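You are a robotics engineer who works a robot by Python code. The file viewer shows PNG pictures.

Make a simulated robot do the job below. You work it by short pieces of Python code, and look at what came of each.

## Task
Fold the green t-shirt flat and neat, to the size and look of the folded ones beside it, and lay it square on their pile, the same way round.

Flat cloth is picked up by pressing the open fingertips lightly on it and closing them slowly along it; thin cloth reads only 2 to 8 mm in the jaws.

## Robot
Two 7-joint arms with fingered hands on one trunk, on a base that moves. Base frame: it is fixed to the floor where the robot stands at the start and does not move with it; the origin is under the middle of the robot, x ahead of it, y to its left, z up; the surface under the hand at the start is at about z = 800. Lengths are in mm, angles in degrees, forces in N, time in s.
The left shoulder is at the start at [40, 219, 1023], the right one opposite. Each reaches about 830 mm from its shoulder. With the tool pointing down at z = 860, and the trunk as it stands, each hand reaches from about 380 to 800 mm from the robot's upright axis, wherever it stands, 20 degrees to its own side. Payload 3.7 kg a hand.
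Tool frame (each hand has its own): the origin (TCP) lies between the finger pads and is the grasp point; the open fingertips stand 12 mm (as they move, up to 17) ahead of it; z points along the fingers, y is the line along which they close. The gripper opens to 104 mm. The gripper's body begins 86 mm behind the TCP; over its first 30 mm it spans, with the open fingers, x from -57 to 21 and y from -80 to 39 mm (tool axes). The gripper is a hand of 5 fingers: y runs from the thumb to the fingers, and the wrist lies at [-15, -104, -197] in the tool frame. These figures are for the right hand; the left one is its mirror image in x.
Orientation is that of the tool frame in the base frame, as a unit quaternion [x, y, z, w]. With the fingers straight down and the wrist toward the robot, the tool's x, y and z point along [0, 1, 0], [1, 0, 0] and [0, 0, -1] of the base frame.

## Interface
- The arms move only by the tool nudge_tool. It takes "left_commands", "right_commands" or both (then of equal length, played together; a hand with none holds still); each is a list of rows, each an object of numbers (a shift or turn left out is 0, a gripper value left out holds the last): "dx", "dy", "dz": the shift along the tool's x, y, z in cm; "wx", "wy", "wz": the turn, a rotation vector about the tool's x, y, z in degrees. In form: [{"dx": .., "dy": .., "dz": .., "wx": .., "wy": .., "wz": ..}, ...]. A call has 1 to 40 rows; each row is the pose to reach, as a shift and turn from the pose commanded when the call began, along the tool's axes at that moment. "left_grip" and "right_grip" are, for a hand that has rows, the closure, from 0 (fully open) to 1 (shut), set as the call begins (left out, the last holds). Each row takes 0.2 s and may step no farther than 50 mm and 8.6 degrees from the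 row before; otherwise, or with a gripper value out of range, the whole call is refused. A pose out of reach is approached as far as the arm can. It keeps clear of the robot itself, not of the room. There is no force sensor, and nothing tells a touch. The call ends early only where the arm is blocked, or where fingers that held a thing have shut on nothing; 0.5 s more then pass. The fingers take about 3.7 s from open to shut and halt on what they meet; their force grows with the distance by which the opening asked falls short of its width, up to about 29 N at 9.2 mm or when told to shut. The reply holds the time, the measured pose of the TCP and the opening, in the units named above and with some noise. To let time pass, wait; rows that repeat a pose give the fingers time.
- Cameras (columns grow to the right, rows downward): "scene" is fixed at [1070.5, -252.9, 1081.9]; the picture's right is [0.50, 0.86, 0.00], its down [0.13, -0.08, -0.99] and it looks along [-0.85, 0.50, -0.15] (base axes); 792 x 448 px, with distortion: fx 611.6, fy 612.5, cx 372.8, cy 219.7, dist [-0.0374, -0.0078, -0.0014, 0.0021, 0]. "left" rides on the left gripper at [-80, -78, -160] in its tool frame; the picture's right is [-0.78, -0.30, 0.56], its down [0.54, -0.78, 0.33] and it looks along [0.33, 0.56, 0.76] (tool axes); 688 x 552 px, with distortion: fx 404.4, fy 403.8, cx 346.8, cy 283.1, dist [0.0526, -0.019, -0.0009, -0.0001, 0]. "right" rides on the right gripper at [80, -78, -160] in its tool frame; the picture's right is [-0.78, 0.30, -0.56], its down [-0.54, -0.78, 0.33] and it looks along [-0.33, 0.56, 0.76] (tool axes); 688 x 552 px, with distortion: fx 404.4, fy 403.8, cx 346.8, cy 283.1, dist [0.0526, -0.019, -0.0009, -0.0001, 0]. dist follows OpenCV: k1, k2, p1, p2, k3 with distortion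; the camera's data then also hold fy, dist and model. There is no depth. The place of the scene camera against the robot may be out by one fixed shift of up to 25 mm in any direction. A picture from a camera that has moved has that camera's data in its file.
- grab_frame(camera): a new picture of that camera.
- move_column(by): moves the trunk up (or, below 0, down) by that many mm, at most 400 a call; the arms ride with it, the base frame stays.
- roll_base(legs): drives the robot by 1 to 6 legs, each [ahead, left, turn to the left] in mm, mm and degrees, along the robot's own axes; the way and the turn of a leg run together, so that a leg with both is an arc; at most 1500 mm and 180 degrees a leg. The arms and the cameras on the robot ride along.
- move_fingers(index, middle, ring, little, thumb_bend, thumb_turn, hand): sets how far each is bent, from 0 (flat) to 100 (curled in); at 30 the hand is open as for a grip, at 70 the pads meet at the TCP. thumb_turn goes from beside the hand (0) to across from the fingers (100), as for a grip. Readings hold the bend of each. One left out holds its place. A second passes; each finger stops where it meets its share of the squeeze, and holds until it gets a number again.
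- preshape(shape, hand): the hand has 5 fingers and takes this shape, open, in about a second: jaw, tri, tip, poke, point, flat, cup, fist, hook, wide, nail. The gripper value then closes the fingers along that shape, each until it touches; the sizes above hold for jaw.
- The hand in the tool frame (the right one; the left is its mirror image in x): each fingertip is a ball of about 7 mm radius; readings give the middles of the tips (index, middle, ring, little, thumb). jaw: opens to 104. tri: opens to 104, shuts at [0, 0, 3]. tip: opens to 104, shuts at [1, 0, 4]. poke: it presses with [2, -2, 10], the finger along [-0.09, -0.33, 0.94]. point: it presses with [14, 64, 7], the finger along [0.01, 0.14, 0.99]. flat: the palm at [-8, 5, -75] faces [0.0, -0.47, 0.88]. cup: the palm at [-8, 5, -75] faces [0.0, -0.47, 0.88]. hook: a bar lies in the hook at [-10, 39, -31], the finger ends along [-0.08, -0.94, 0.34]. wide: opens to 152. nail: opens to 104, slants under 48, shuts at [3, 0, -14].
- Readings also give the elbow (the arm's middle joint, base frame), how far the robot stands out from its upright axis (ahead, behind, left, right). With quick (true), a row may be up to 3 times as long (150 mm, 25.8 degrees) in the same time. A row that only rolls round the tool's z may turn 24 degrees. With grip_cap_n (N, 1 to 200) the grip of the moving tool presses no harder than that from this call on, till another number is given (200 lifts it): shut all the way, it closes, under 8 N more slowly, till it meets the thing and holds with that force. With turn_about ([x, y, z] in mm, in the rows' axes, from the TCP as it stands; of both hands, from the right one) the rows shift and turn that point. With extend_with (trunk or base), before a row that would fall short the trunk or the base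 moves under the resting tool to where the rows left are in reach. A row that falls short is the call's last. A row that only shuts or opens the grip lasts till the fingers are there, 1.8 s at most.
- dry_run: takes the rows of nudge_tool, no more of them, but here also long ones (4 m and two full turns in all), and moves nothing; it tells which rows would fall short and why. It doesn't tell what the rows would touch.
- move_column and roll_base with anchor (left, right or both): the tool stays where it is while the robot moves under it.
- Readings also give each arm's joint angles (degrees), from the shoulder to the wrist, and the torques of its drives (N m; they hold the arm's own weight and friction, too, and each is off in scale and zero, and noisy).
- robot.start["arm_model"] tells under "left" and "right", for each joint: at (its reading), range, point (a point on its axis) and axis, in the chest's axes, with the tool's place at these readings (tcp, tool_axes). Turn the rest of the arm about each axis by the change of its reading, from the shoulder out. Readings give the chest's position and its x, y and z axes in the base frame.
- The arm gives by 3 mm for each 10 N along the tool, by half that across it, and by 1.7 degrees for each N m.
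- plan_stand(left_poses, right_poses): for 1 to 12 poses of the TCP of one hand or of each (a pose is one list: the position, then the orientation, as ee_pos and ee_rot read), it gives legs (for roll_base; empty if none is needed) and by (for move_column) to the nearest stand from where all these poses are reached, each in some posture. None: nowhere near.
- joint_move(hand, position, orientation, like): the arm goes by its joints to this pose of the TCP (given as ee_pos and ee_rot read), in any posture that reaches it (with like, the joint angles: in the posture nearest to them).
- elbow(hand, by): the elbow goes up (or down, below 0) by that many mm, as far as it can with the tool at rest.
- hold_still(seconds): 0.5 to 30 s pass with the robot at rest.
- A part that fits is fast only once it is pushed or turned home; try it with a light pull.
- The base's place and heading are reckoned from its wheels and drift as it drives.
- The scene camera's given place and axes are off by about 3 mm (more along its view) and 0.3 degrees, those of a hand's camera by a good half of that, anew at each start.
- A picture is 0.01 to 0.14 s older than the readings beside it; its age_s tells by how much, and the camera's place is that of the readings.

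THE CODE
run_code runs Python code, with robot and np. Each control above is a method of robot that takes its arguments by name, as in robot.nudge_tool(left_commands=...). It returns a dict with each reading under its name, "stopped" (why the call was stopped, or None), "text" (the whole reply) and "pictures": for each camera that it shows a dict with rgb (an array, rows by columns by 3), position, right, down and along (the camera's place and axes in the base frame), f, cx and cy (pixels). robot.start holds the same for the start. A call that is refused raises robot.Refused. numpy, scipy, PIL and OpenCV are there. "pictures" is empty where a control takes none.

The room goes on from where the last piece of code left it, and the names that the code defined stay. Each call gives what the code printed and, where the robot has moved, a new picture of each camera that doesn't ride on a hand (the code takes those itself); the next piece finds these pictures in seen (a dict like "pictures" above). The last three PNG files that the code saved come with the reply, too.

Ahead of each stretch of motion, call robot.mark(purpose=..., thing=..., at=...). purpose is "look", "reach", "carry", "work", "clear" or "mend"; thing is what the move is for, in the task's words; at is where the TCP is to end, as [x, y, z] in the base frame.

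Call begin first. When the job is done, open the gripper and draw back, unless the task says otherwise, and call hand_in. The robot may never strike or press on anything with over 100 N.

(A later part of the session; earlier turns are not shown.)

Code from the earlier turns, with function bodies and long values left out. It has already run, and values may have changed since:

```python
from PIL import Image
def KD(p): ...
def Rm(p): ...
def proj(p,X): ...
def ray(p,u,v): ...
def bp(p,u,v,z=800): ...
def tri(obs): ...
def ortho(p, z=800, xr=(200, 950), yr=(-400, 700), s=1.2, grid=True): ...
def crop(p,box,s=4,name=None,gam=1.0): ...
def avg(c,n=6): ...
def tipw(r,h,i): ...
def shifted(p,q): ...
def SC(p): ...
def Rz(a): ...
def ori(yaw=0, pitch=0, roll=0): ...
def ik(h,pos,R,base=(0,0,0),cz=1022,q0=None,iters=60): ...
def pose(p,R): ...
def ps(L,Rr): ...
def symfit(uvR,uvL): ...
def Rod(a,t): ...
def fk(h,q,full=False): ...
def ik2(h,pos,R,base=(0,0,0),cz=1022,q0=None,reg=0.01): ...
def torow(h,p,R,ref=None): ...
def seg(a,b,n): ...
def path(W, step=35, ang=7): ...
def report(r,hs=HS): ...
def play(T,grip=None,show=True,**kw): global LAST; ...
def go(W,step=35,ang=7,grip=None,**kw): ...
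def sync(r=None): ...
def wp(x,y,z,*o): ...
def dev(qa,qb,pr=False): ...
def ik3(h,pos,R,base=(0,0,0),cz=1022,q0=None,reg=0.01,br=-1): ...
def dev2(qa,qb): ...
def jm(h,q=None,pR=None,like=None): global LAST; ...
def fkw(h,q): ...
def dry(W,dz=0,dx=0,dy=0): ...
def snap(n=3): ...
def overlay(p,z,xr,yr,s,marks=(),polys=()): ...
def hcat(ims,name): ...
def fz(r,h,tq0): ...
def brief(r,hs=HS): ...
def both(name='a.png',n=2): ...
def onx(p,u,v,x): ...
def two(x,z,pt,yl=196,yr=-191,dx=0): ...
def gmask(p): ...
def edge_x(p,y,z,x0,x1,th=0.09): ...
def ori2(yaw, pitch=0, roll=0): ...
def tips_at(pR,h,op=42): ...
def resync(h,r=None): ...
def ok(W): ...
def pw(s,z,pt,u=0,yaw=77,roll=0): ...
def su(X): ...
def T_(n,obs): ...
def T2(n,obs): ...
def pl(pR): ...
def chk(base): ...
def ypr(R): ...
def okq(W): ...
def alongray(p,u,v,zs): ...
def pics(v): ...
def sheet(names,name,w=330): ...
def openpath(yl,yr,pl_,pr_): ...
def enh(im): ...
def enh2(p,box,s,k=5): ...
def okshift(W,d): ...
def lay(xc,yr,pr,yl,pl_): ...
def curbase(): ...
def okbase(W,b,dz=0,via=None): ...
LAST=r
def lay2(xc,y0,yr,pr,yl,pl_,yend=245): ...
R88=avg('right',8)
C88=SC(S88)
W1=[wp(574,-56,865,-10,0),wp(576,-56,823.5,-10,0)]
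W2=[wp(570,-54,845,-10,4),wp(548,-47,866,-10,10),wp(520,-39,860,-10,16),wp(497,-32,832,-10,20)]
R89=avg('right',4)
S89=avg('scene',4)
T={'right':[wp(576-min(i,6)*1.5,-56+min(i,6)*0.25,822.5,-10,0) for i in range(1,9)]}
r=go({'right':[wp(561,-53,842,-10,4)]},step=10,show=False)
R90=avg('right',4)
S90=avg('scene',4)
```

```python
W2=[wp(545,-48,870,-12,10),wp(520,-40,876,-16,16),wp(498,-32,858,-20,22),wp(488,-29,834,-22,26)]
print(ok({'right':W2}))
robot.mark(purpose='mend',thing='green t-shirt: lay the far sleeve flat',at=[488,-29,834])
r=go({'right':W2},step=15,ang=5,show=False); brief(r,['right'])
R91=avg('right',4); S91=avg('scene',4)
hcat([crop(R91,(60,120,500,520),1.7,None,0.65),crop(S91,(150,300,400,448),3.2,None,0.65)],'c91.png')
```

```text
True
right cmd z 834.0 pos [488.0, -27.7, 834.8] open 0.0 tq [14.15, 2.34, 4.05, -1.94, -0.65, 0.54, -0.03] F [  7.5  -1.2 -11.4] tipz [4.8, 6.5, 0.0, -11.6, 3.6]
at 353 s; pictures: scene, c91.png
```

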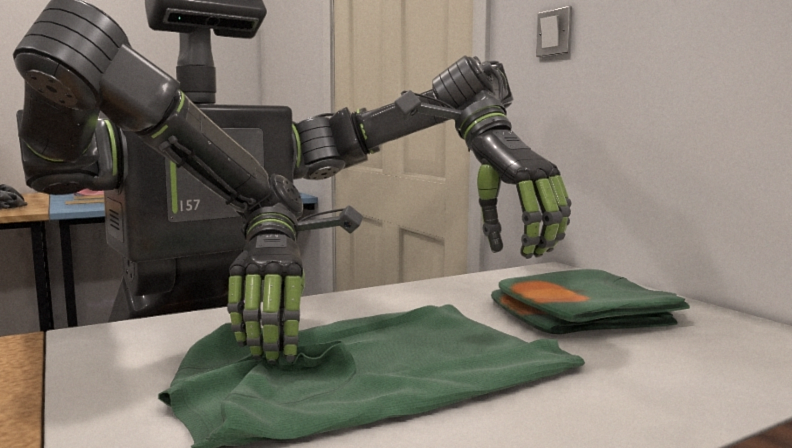

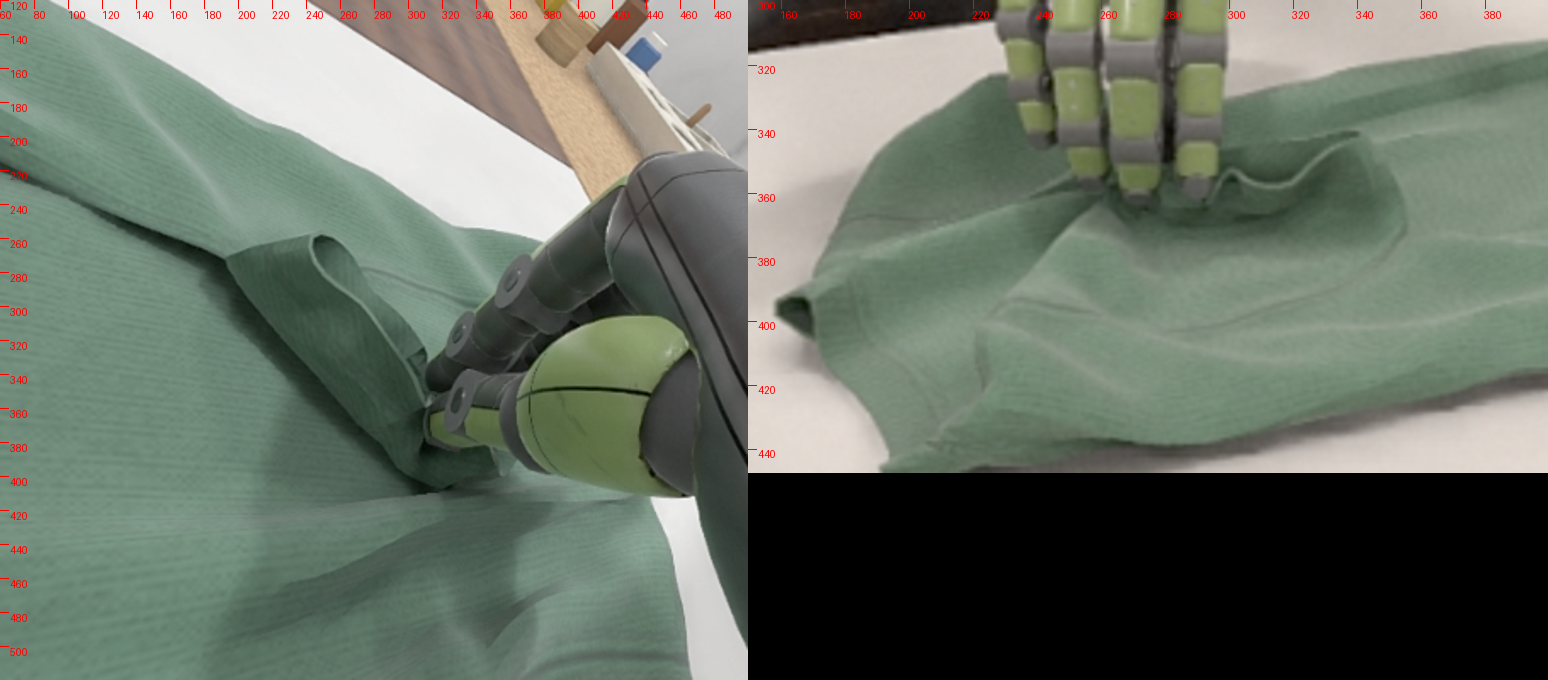

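```python
S91=avg('scene',8); C91=SC(S91)
crop(S91,(140,300,600,448),3,'s91.png',0.7)
for uv in [(583,366),(480,395),(420,411),(400,416),(360,422),(330,429),(300,437),(270,438),(240,438),(215,447),(192,445),(160,396)]:
    print(uv,bp(C91,*uv,804).round(0))
X,e=tri([(R91,243,259),(C91,338,341)]); print(X.round(0),e)
X,e=tri([(R91,193,272),(C91,354,372)]); print(X.round(0),e)
L91=avg('left',4)
Image.fromarray(np.hstack([L91['rgb'],R91['rgb']])).save('a91.png')
```

```text
(583, 366) [631. 273. 804.]
(480, 395) [629. 126. 804.]
(420, 411) [627.  55. 804.]
(400, 416) [626.  33. 804.]
(360, 422) [618.  -5. 804.]
(330, 429) [616. -34. 804.]
(300, 437) [616. -63. 804.]
(270, 438) [605. -87. 804.]
(240, 438) [ 592. -110.  804.]
(215, 447) [ 596. -133.  804.]
(192, 445) [ 584. -149.  804.]
(160, 396) [ 475. -155.  804.]
[521.  24. 844.] [array([3.1, 2.1]), array([1.5, 0. ])]
[538.  32. 814.] [array([0.6, 0.4]), array([ 0.3, -0. ])]
at 353 s; pictures: s91.png, a91.png
```

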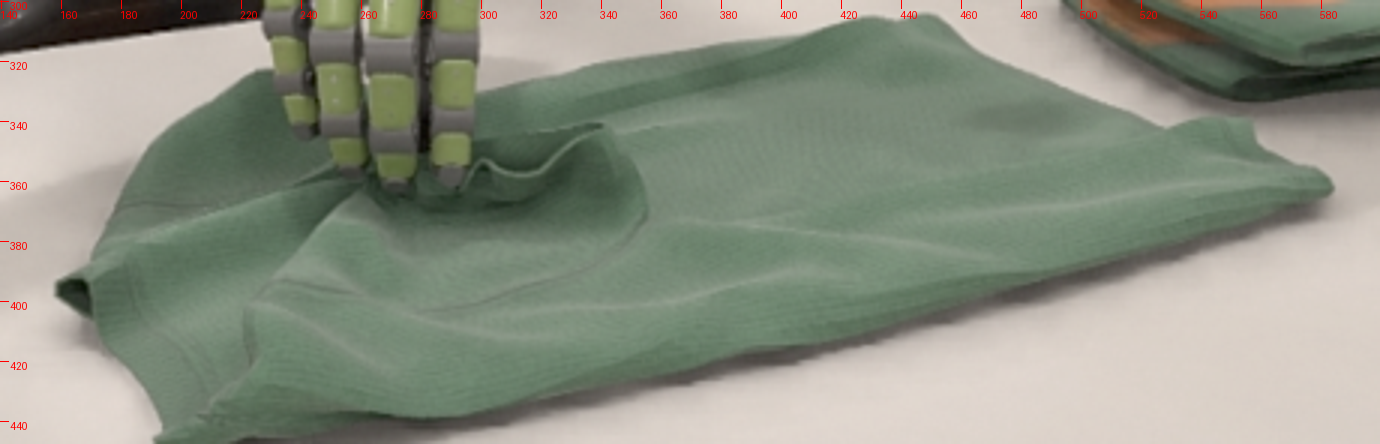

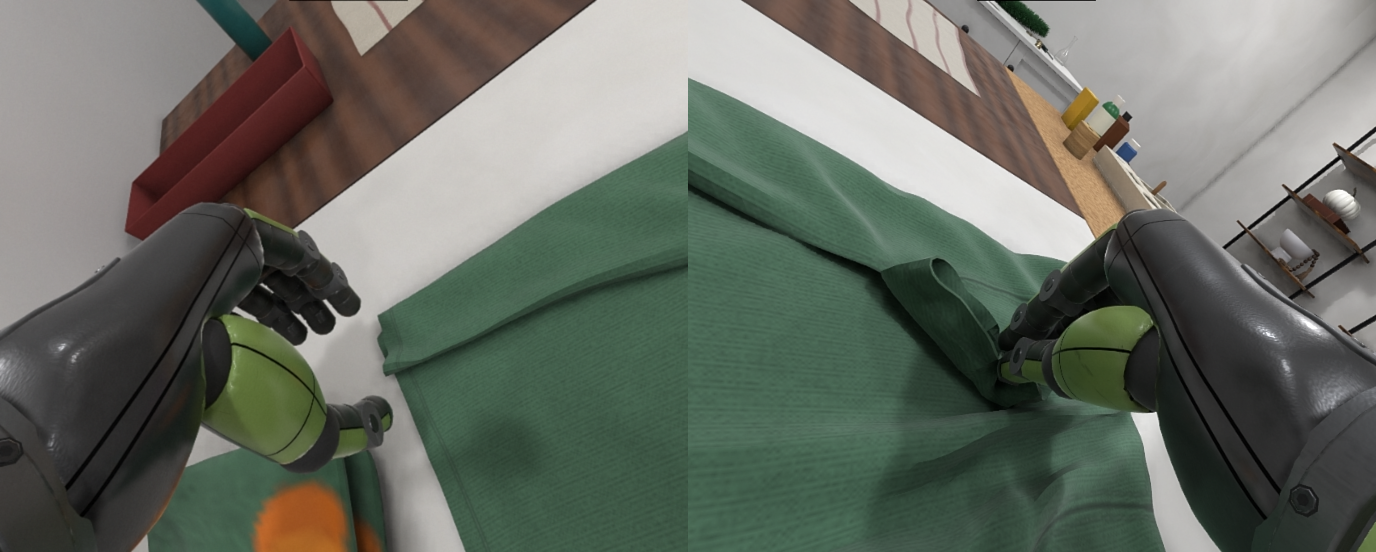

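```python
W=[wp(505,-34,858,-18,26),wp(540,-46,882,-12,26),wp(575,-56,890,-8,26)]
print(ok({'right':W}))
r=go({'right':W},step=16,ang=5,show=False); brief(r,['right'])
S92=avg('scene',6); C92=SC(S92)
crop(S92,(140,300,600,448),3,'s92.png',0.7)
A92=both('a92.png',3)
```

```text
True
right cmd z 890.0 pos [575.0, -55.4, 890.8] open 0.0 tq [14.27, 0.78, 5.08, -2.65, -1.15, 0.43, 0.01] F [ 13.5   3.2 -10.6] tipz [4.8, 6.5, 0.0, -11.6, 3.6]
at 355 s; pictures: scene, s92.png, a92.png
```

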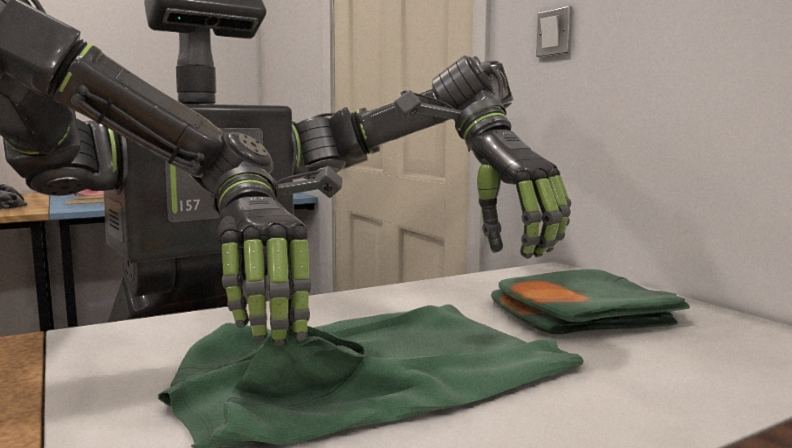

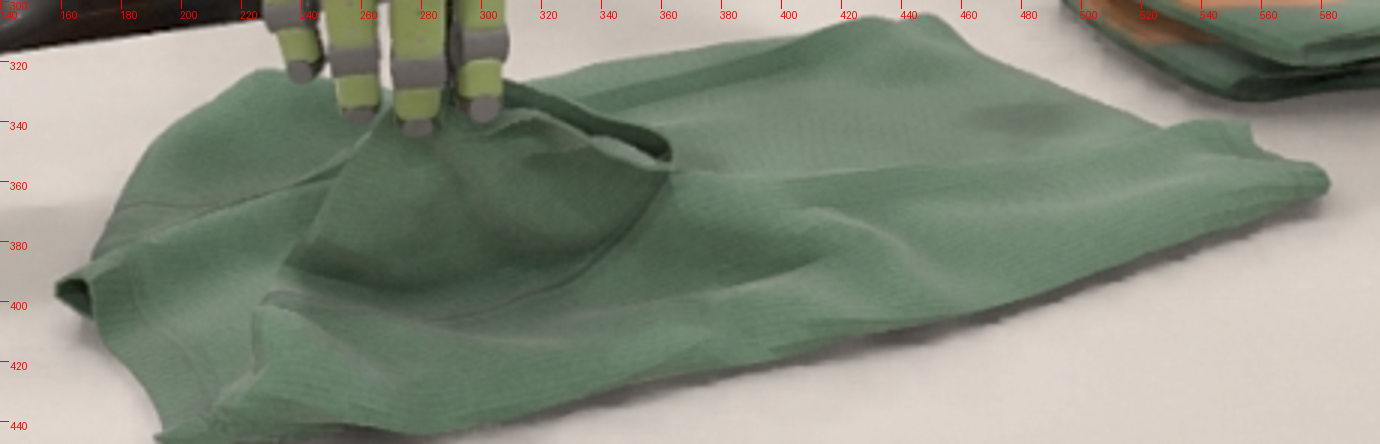

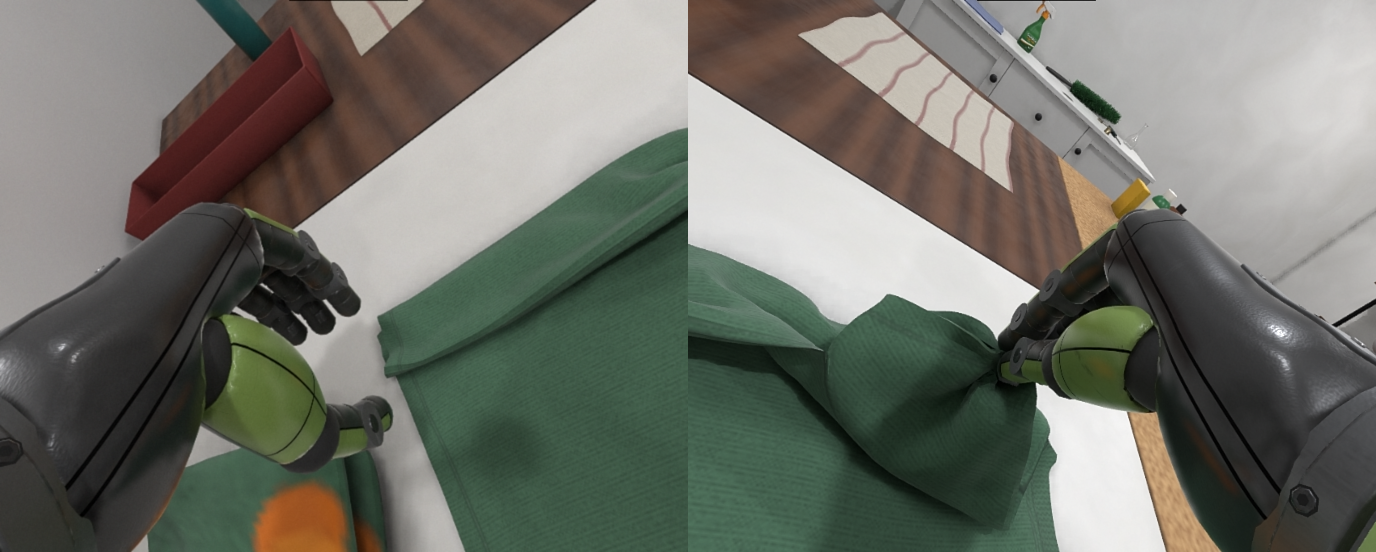

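```python
R92=A92['right']
for n,a,b in [('shoulder pt',(1005-688,528),(228,398)),('armpit',(826-688,350),(361,357)),('lower cuff',(888-688,295),(362,352))]:
    X,e=tri([(R92,*a),(C92,*b)]); print(n,X.round(0),e)
for uv in [(583,366),(480,398),(420,410),(400,417),(360,425),(330,434),(300,441),(270,444),(240,443),(215,446),(192,445)]:
    print(uv,bp(C92,*uv,804).round(0))
for uv in [(280,406),(320,398),(250,403)]: print('seam',bp(C92,*uv,816).round(0))
X,e=tri([(R88,346,345),(C88,240,418)]); print('before: shoulder',X.round(0),e)
print('before seam',[bp(R88,*uv,814).round(0) for uv in [(230,286),(280,297),(320,320)]])
```

```text
shoulder pt [ 536. -101.  815.] [array([3.2, 1.7]), array([1.8, 0.7])]
armpit [575.  20. 847.] [array([0.4, 0.4]), array([ 0.2, -0.1])]
lower cuff [603.   7. 865.] [array([1.2, 1.4]), array([ 0.9, -0.2])]
(583, 366) [631. 273. 804.]
(480, 398) [635. 122. 804.]
(420, 410) [626.  56. 804.]
(400, 417) [628.  32. 804.]
(360, 425) [623.  -7. 804.]
(330, 434) [624. -38. 804.]
(300, 441) [622. -66. 804.]
(270, 444) [614. -90. 804.]
(240, 443) [ 600. -112.  804.]
(215, 446) [ 594. -132.  804.]
(192, 445) [ 584. -149.  804.]
seam [575. -66. 816.]
seam [578. -26. 816.]
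seam [556. -88. 816.]
before: shoulder [ 597. -110.  825.] [array([0.3, 0.3]), array([0.4, 0.1])]
before seam [array([594.,  -9., 814.]), array([609., -47., 814.]), array([610., -85., 814.])]
at 355 s; pictures: none, as the robot has not moved
```

```python
W=[wp(610,-50,897,-4,20),wp(640,-46,893,0,14)]
print(ok({'right':W}))
r=go({'right':W},step=14,ang=5,show=False); brief(r,['right'])
S93=avg('scene',6); C93=SC(S93)
crop(S93,(140,300,600,448),3,'s93.png',0.7)
A93=both('a93.png',3)
```

```text
True
right cmd z 893.0 pos [640.2, -45.5, 893.5] open 0.0 tq [16.27, 0.39, 6.32, -3.4, -0.85, -0.31, 0.01] F [14.7  4.6 -7. ] tipz [4.8, 6.5, 0.0, -11.6, 3.6]
at 356 s; pictures: scene, s93.png, a93.png
```

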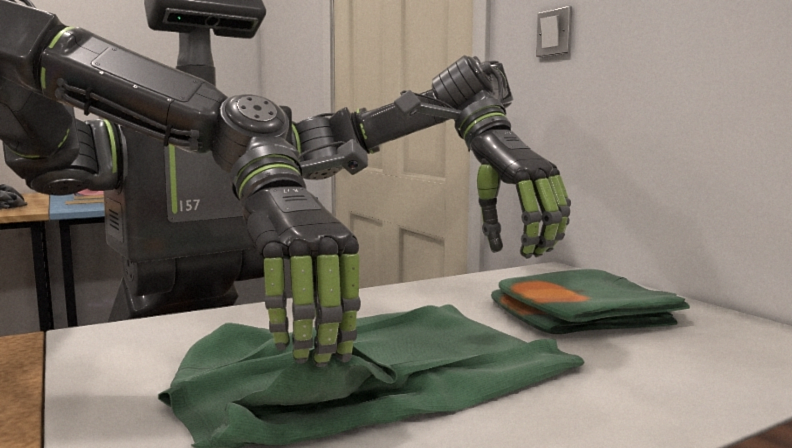

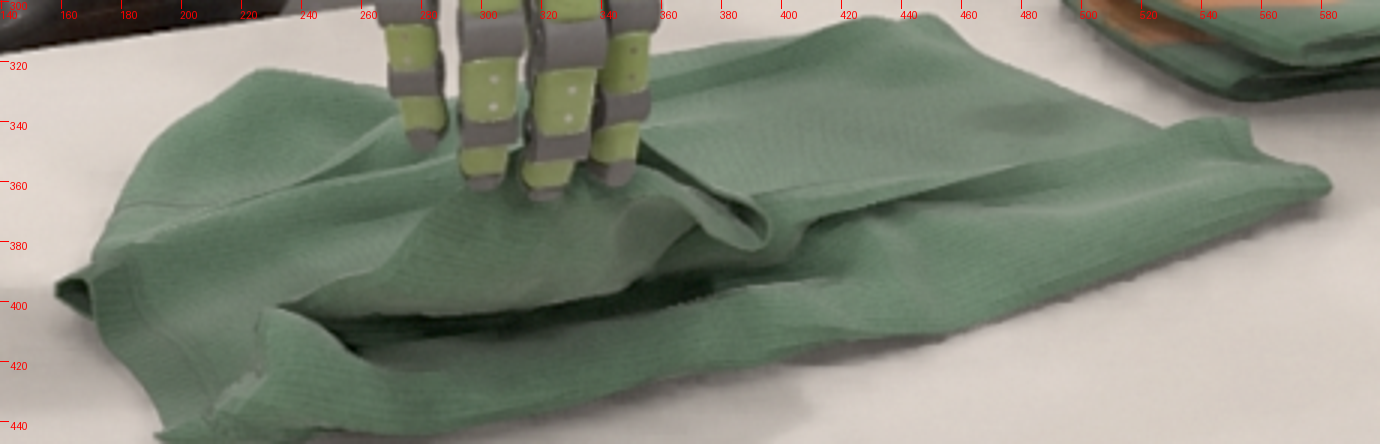

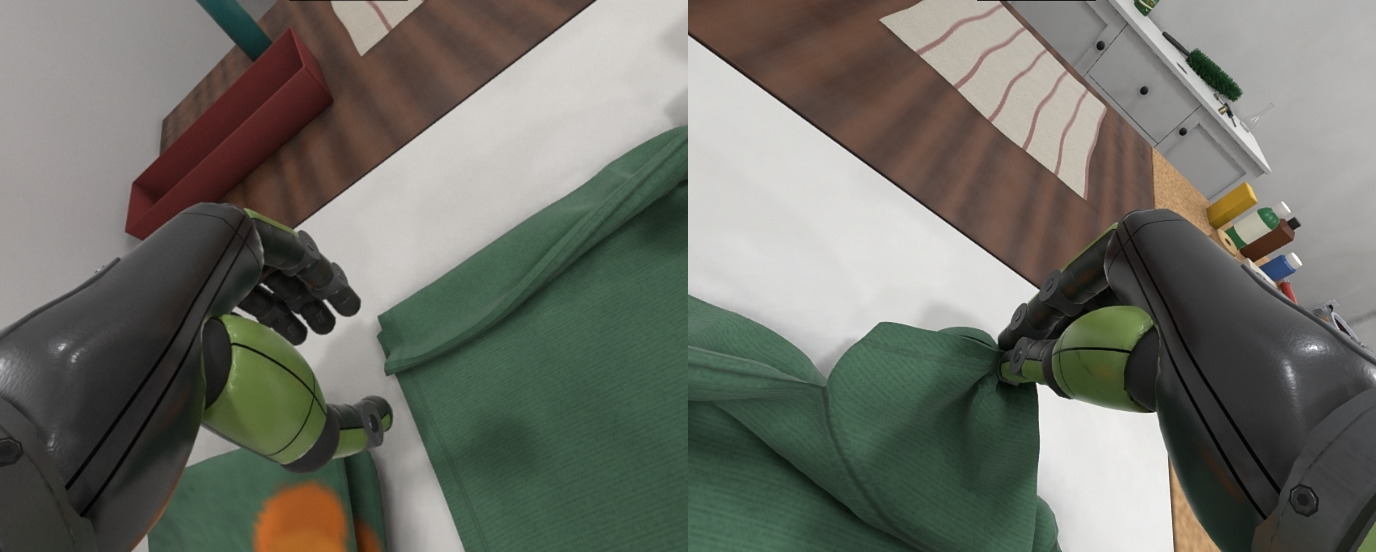

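```python
W=[wp(668,-48,905,0,10),wp(700,-48,895,0,5),wp(722,-48,872,0,0)]
print(ok({'right':W}))
r=go({'right':W},step=14,ang=5,show=False); brief(r,['right'])
S94=avg('scene',6); C94=SC(S94)
crop(S94,(140,300,600,448),3,'s94.png',0.7)
A94=both('a94.png',3)
```

```text
True
right cmd z 872.0 pos [721.7, -46.7, 872.6] open 0.0 tq [19.89, 1.1, 4.21, -3.32, -0.69, -0.8, 0.06] F [ 7.6 -0.4 -1.2] tipz [4.8, 6.0, 0.0, -11.6, 3.1]
at 360 s; pictures: scene, s94.png, a94.png
```

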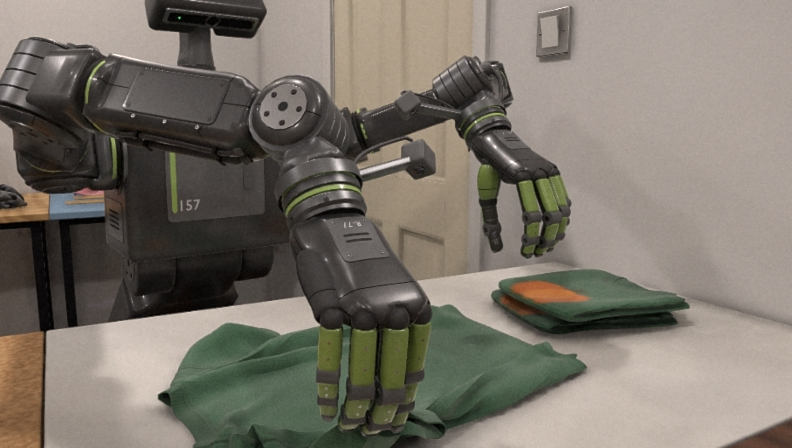

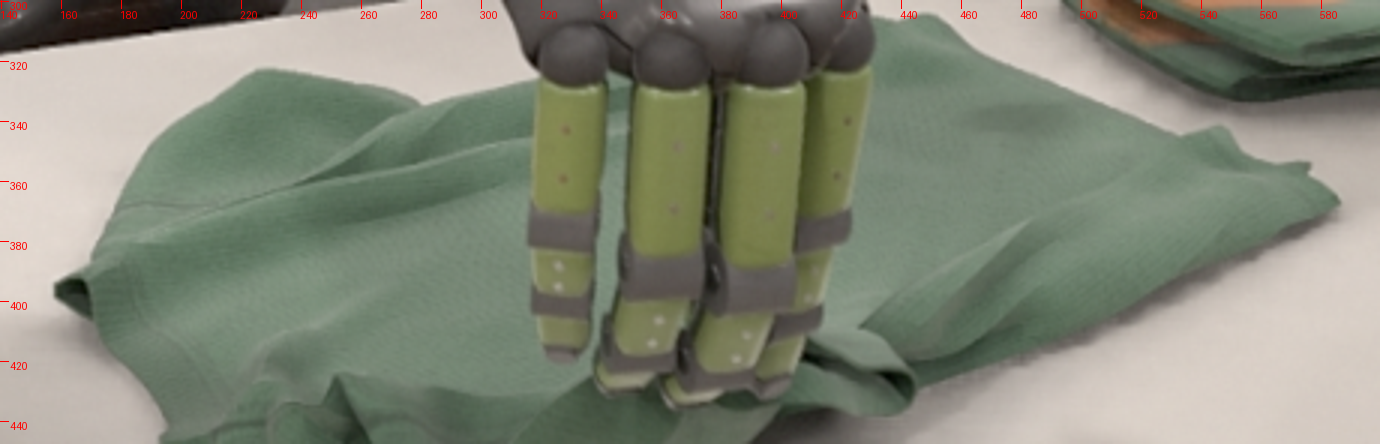

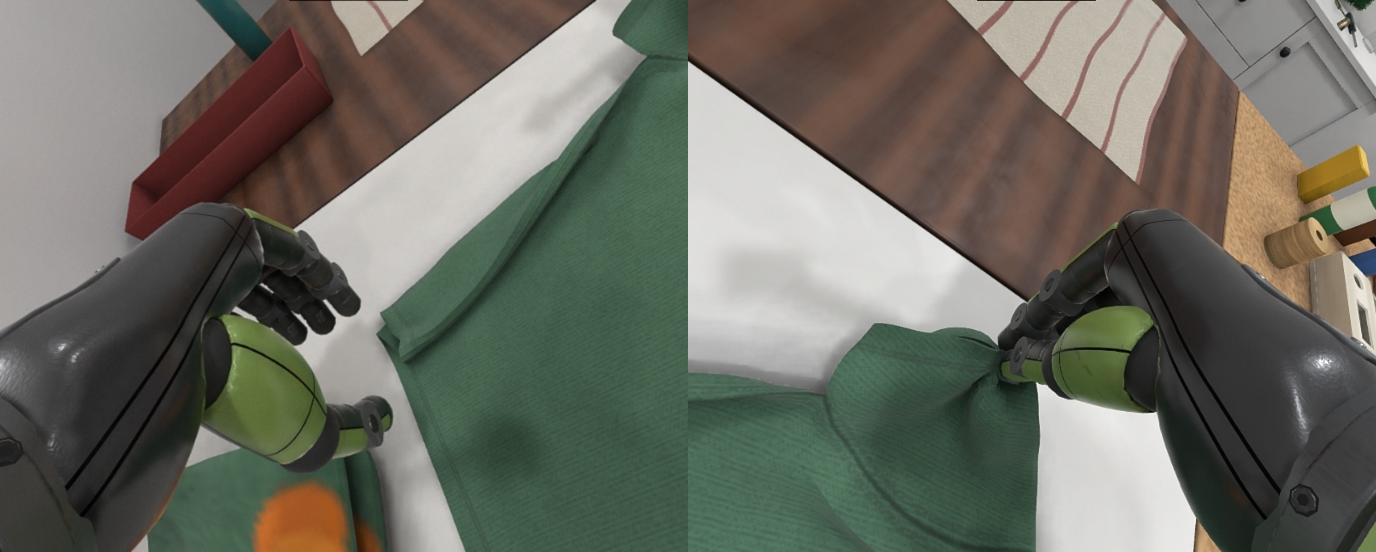

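```python
R94=avg('right',6)
hcat([crop(R94,(0,300,400,552),2.2,None,0.65),crop(S94,(170,380,340,448),4,None,0.65)],'c94.png')
for n,a in [('armpit',(826-688,394)),('seam',(880-688,490)),('seam2',(960-688,545)),('topedge',(1036-688,545))]:
    print(n,[bp(R94,*a,z).round(0) for z in (810,825,840)])
print(tri([(R94,826-688,394),(A94['left'],646,56)]))
```

```text
armpit [array([683.,  16., 810.]), array([680.,  17., 825.]), array([677.,  19., 840.])]
seam [array([655., -28., 810.]), array([654., -24., 825.]), array([653., -20., 840.])]
seam2 [array([646., -78., 810.]), array([646., -70., 825.]), array([645., -63., 840.])]
topedge [array([ 658., -122.,  810.]), array([ 657., -112.,  825.]), array([ 656., -101.,  840.])]
(array([679.17241766,  19.5984091 , 835.05512985]), [array([-1.9, -3.5]), array([ 3.3, -1. ])])
at 360 s; pictures: c94.png
```

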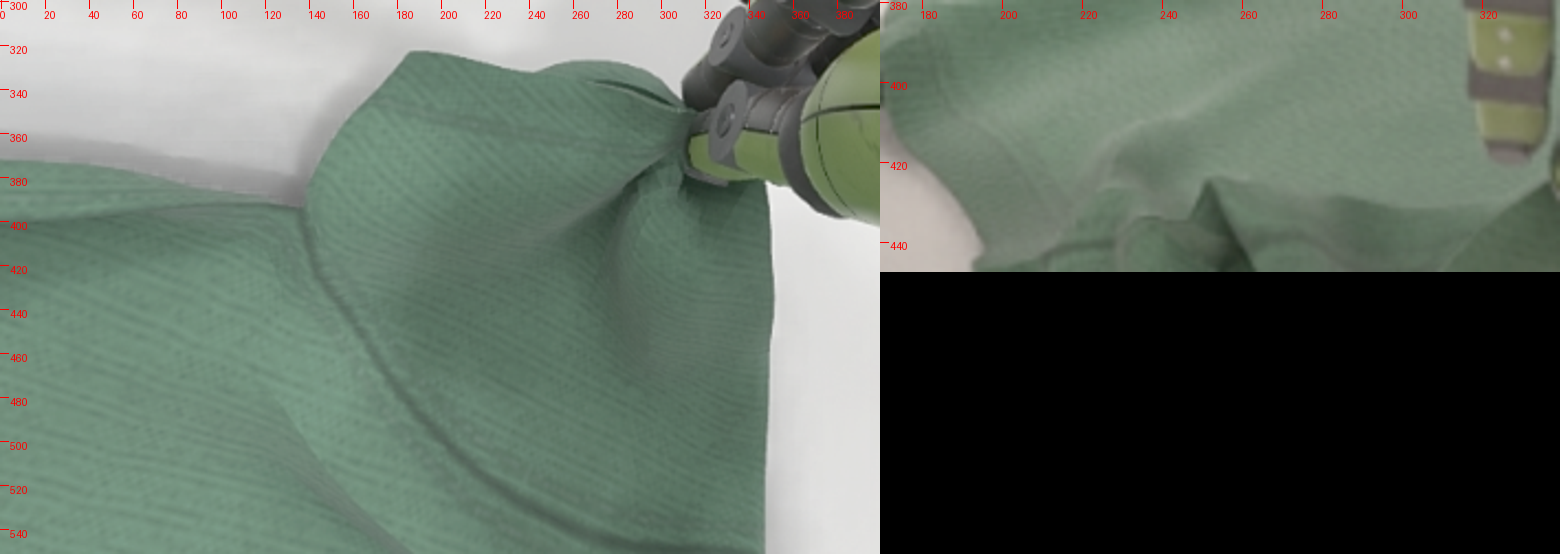

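```python
W=[wp(745,-42,846,0,0)]
print(ok({'right':W}))
r=go({'right':W},step=10,ang=5,show=False); brief(r,['right'])
S95=avg('scene',6); C95=SC(S95)
crop(S95,(140,300,600,448),3,'s95.png',0.7)
A95=both('a95.png',3)
```

```text
True
right cmd z 846.0 pos [744.9, -40.5, 847.1] open 0.0 tq [20.7, 1.28, 2.8, -2.84, -0.62, -0.84, 0.04] F [ 4.7 -1.5 -0.1] tipz [4.8, 6.0, 0.0, -11.6, 3.1]
at 361 s; pictures: scene, s95.png, a95.png
```

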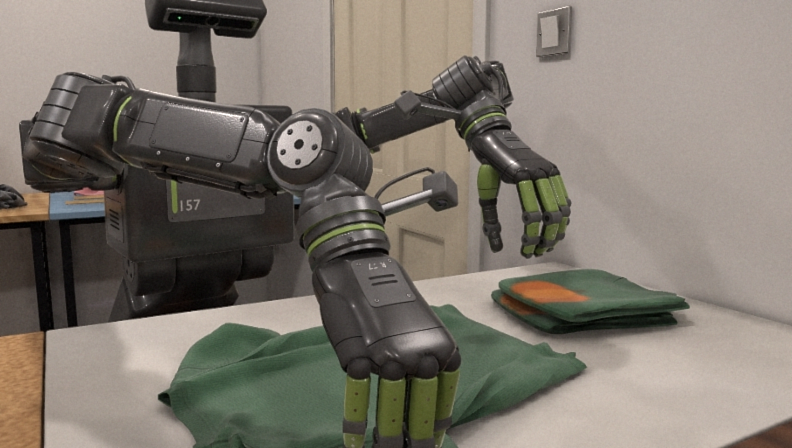

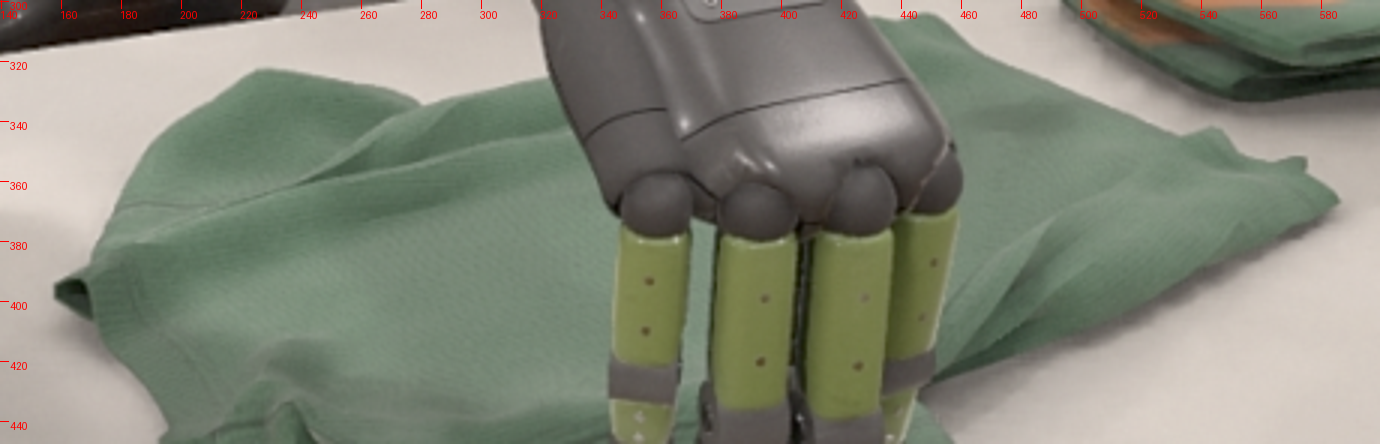

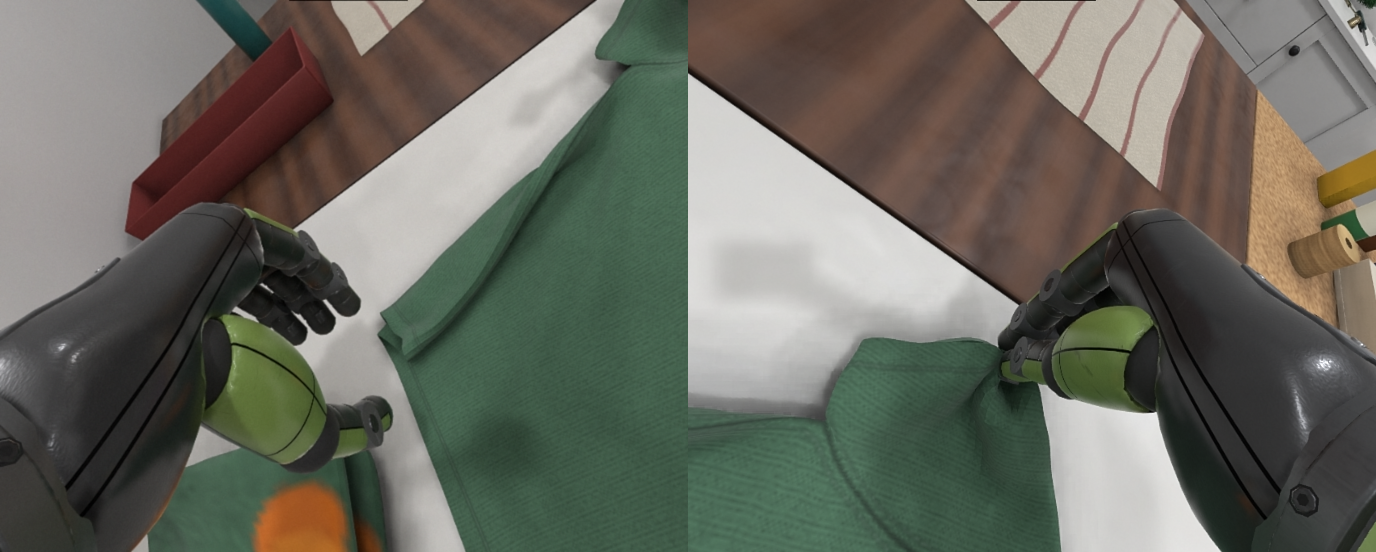

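```python
robot.mark(purpose='mend',thing='green t-shirt: fold the far sleeve in again',at=[532,-55,834])
W=[wp(728,-46,870,0,6),wp(692,-50,900,0,14),wp(645,-54,913,0,24),wp(600,-55,903,-3,32),wp(562,-55,877,-6,38),wp(538,-55,845,-8,42)]
print(ok({'right':W}))
r=go({'right':W[:4]},step=18,ang=5,show=False); brief(r,['right'])
S96=avg('scene',6); C96=SC(S96)
crop(S96,(140,300,600,448),3,'s96.png',0.7)
A96=both('a96.png',3)
```

```text
True
right cmd z 903.0 pos [599.9, -54.4, 903.8] open 0.0 tq [14.44, 0.45, 5.26, -2.61, -1.17, 0.3, -0.02] F [14.   4.  -9.5] tipz [4.8, 6.0, 0.0, -11.6, 3.1]
at 364 s; pictures: scene, s96.png, a96.png
```

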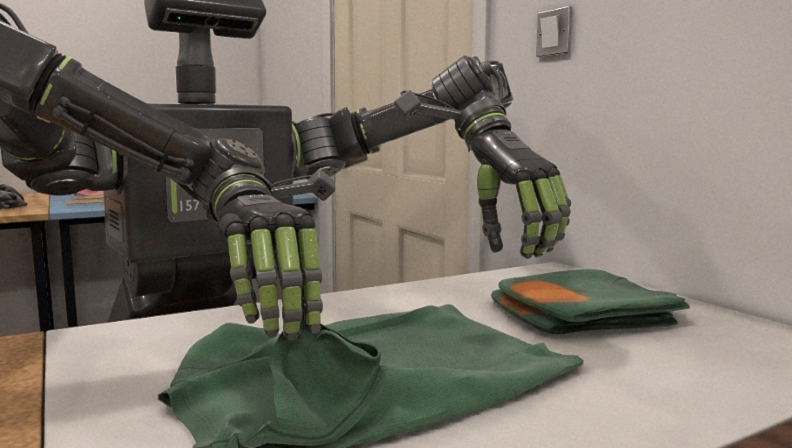

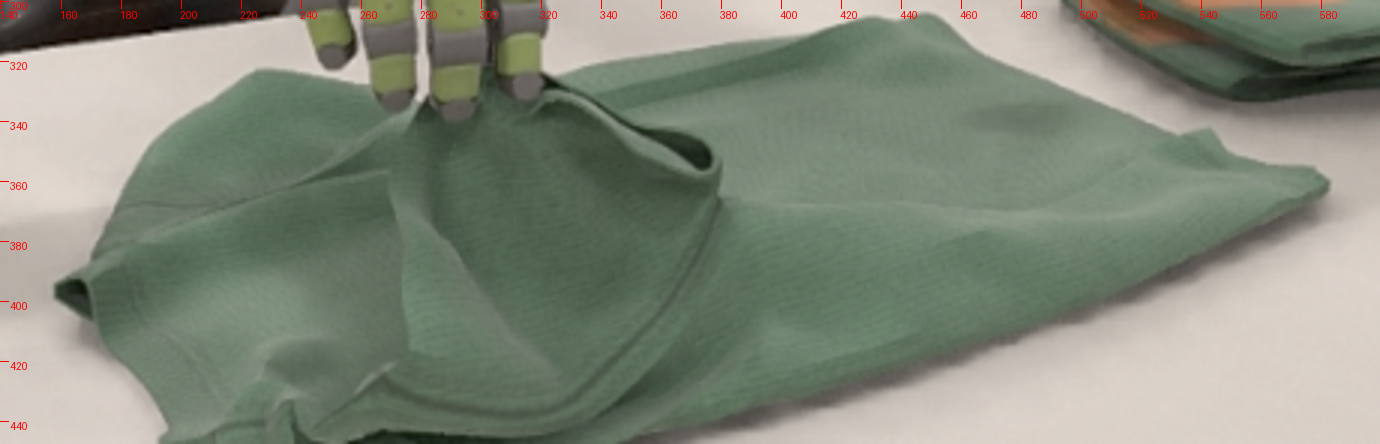

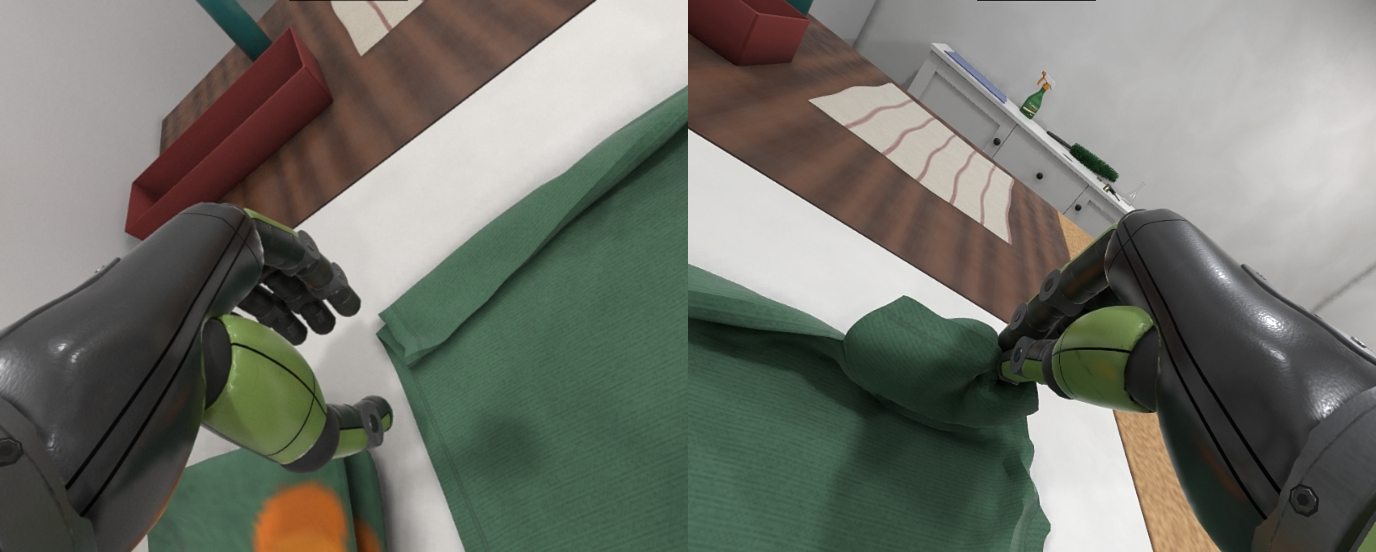

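```python
r=go({'right':W[4:]},step=14,ang=5,show=False); brief(r,['right'])
S97=avg('scene',6); C97=SC(S97)
crop(S97,(140,300,600,448),3,'s97.png',0.7)
A97=both('a97.png',3)
```

```text
right cmd z 845.0 pos [538.4, -54.2, 845.1] open 0.0 tq [14.04, 0.74, 4.56, -1.34, -0.85, 0.6, 0.0] F [ 5.2  1.1 -9.3] tipz [4.8, 6.0, 0.0, -11.6, 3.1]
at 366 s; pictures: scene, s97.png, a97.png
```

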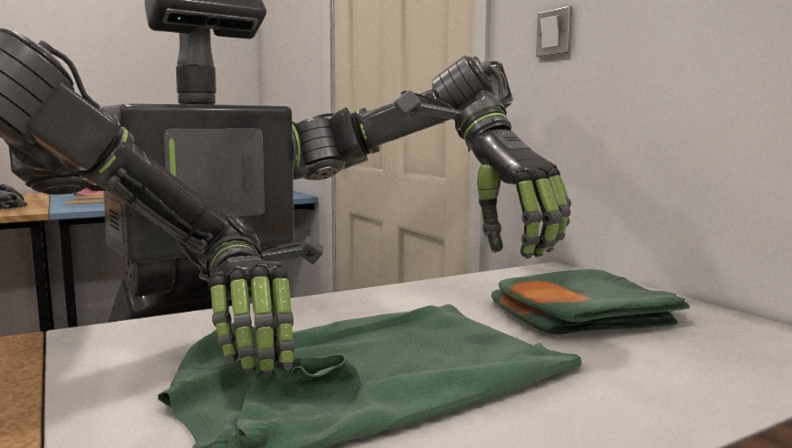

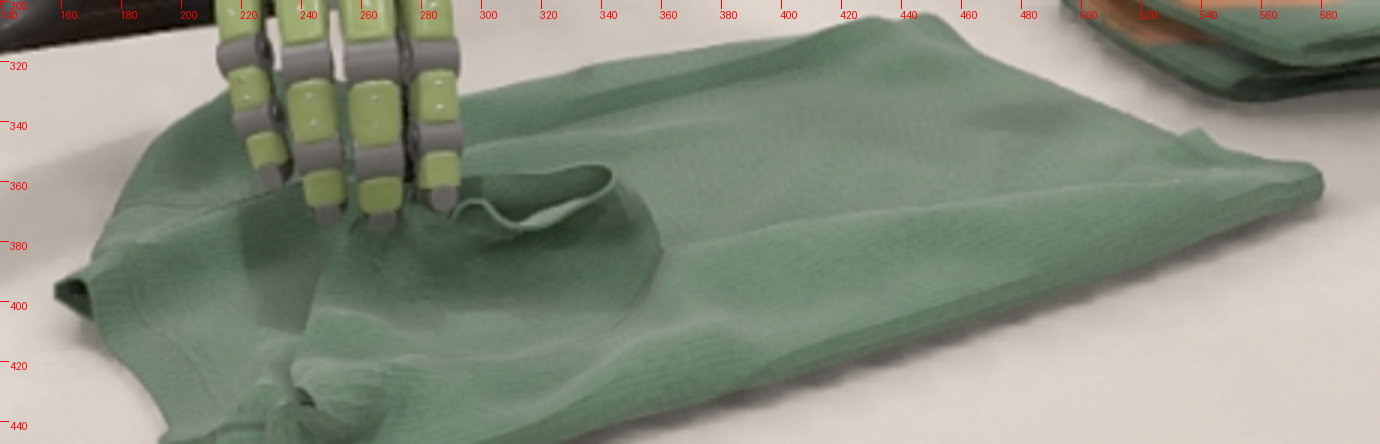

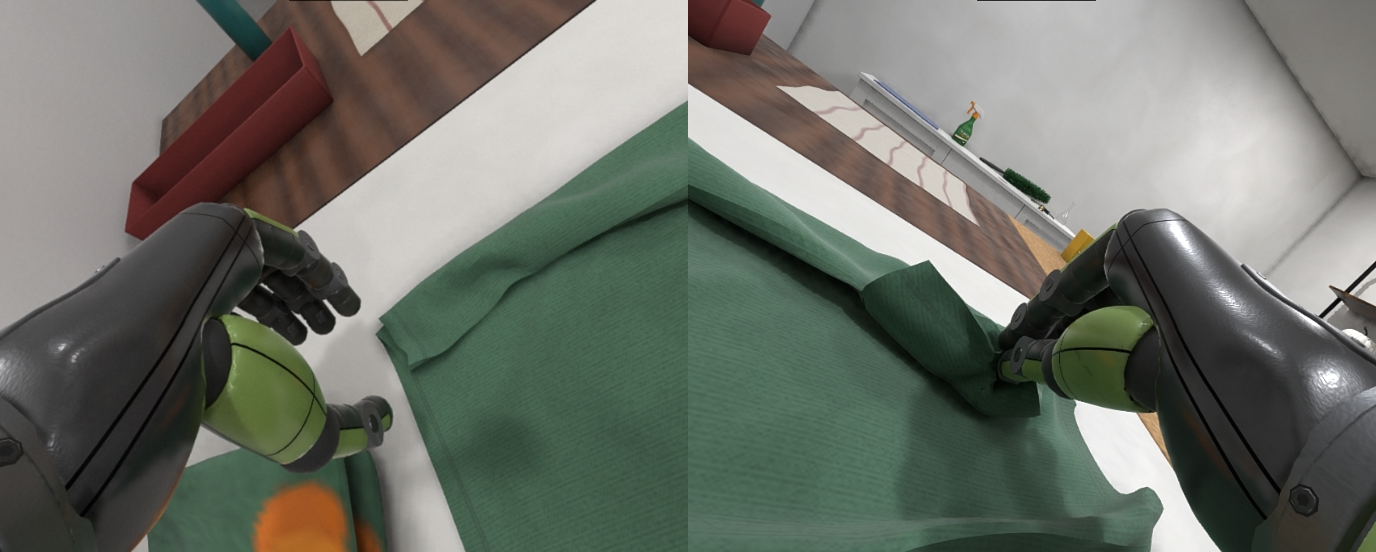

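```python
for uv in [(580,366),(520,386),(480,399),(420,418),(400,423),(360,434),(330,445)]:
    print(uv,bp(C97,*uv,804).round(0))
R97=A97['right']
for n,a,b in [('armpit',(863-688,291),(360,383)),('lower cuff',(930-688,261),(343,356)),('top edge',(1039-688,417),(246,400))]:
    X,e=tri([(R97,*a),(C97,*b)]); print(n,X.round(0),e)
print('shoulder',bp(C97,238,428,822).round(0))
hcat([crop(avg('right',5),(140,220,480,480),2.4,None,0.6),crop(S97,(190,345,370,448),4,None,0.65)],'c97.png')
```

```text
(580, 366) [630. 270. 804.]
(520, 386) [634. 175. 804.]
(480, 399) [636. 120. 804.]
(420, 418) [639.  47. 804.]
(400, 423) [637.  26. 804.]
(360, 434) [637. -15. 804.]
(330, 445) [640. -46. 804.]
armpit [576.  18. 820.] [array([-0.4, -0.5]), array([-0.3,  0.1])]
lower cuff [574.   1. 851.] [array([-0.1, -0.1]), array([-0.1,  0. ])]
top edge [545. -89. 815.] [array([-1.4, -0.4]), array([-0.8, -0.3])]
shoulder [ 607. -115.  822.]
at 366 s; pictures: c97.png
```

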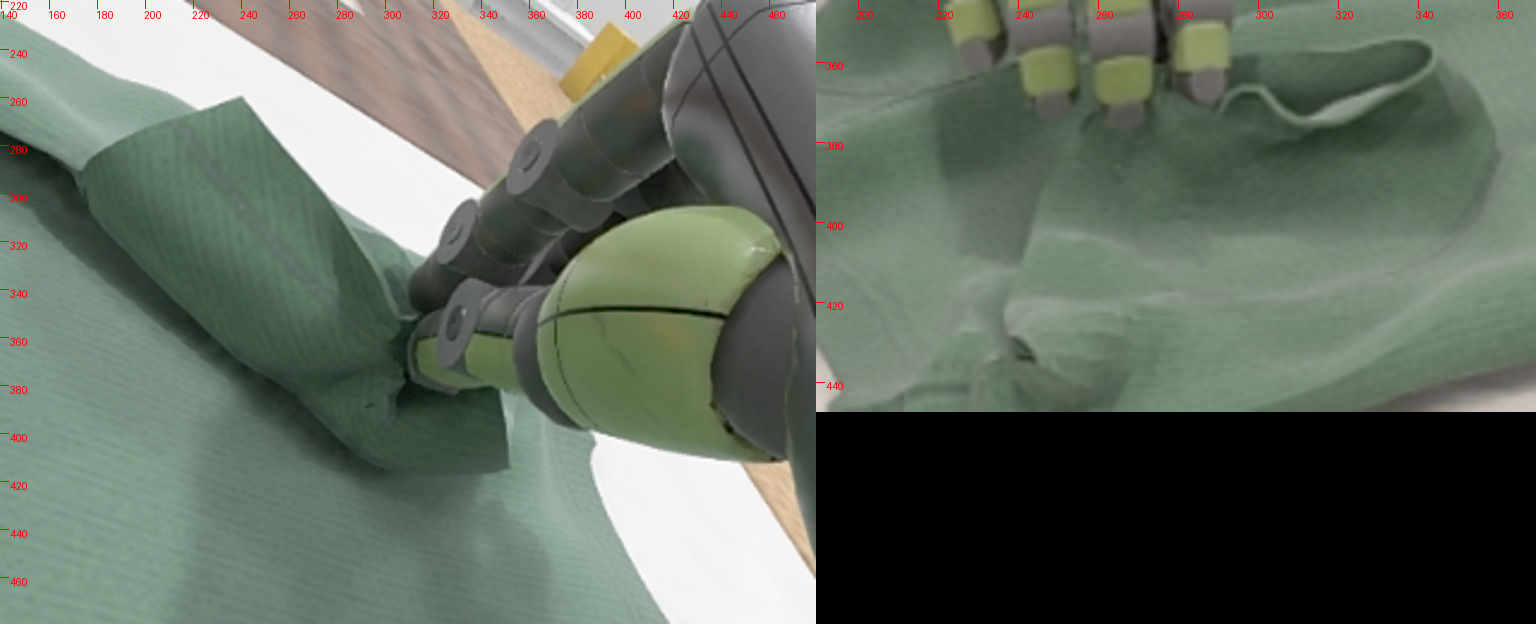

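```python
W=[wp(526,-52,840,-10,44),wp(514,-49,835,-12,46)]
print(ok({'right':W}))
r=go({'right':W},step=8,ang=5,show=False); brief(r,['right'])
S98=avg('scene',6); C98=SC(S98); R98=avg('right',5)
for uv in [(360,434),(330,445)]: pass
crop(S98,(140,300,600,448),3,'s98.png',0.7)
hcat([crop(R98,(140,220,480,480),2.4,None,0.6),crop(S98,(190,345,370,448),4,None,0.65)],'c98.png')
```

```text
True
right cmd z 835.0 pos [513.2, -48.2, 834.9] open 0.0 tq [13.55, 1.12, 3.91, -0.91, -0.69, 0.81, 0.03] F [ 1.9 -0.9 -9.4] tipz [4.8, 6.0, 0.0, -11.6, 3.1]
at 368 s; pictures: scene, s98.png, c98.png
```

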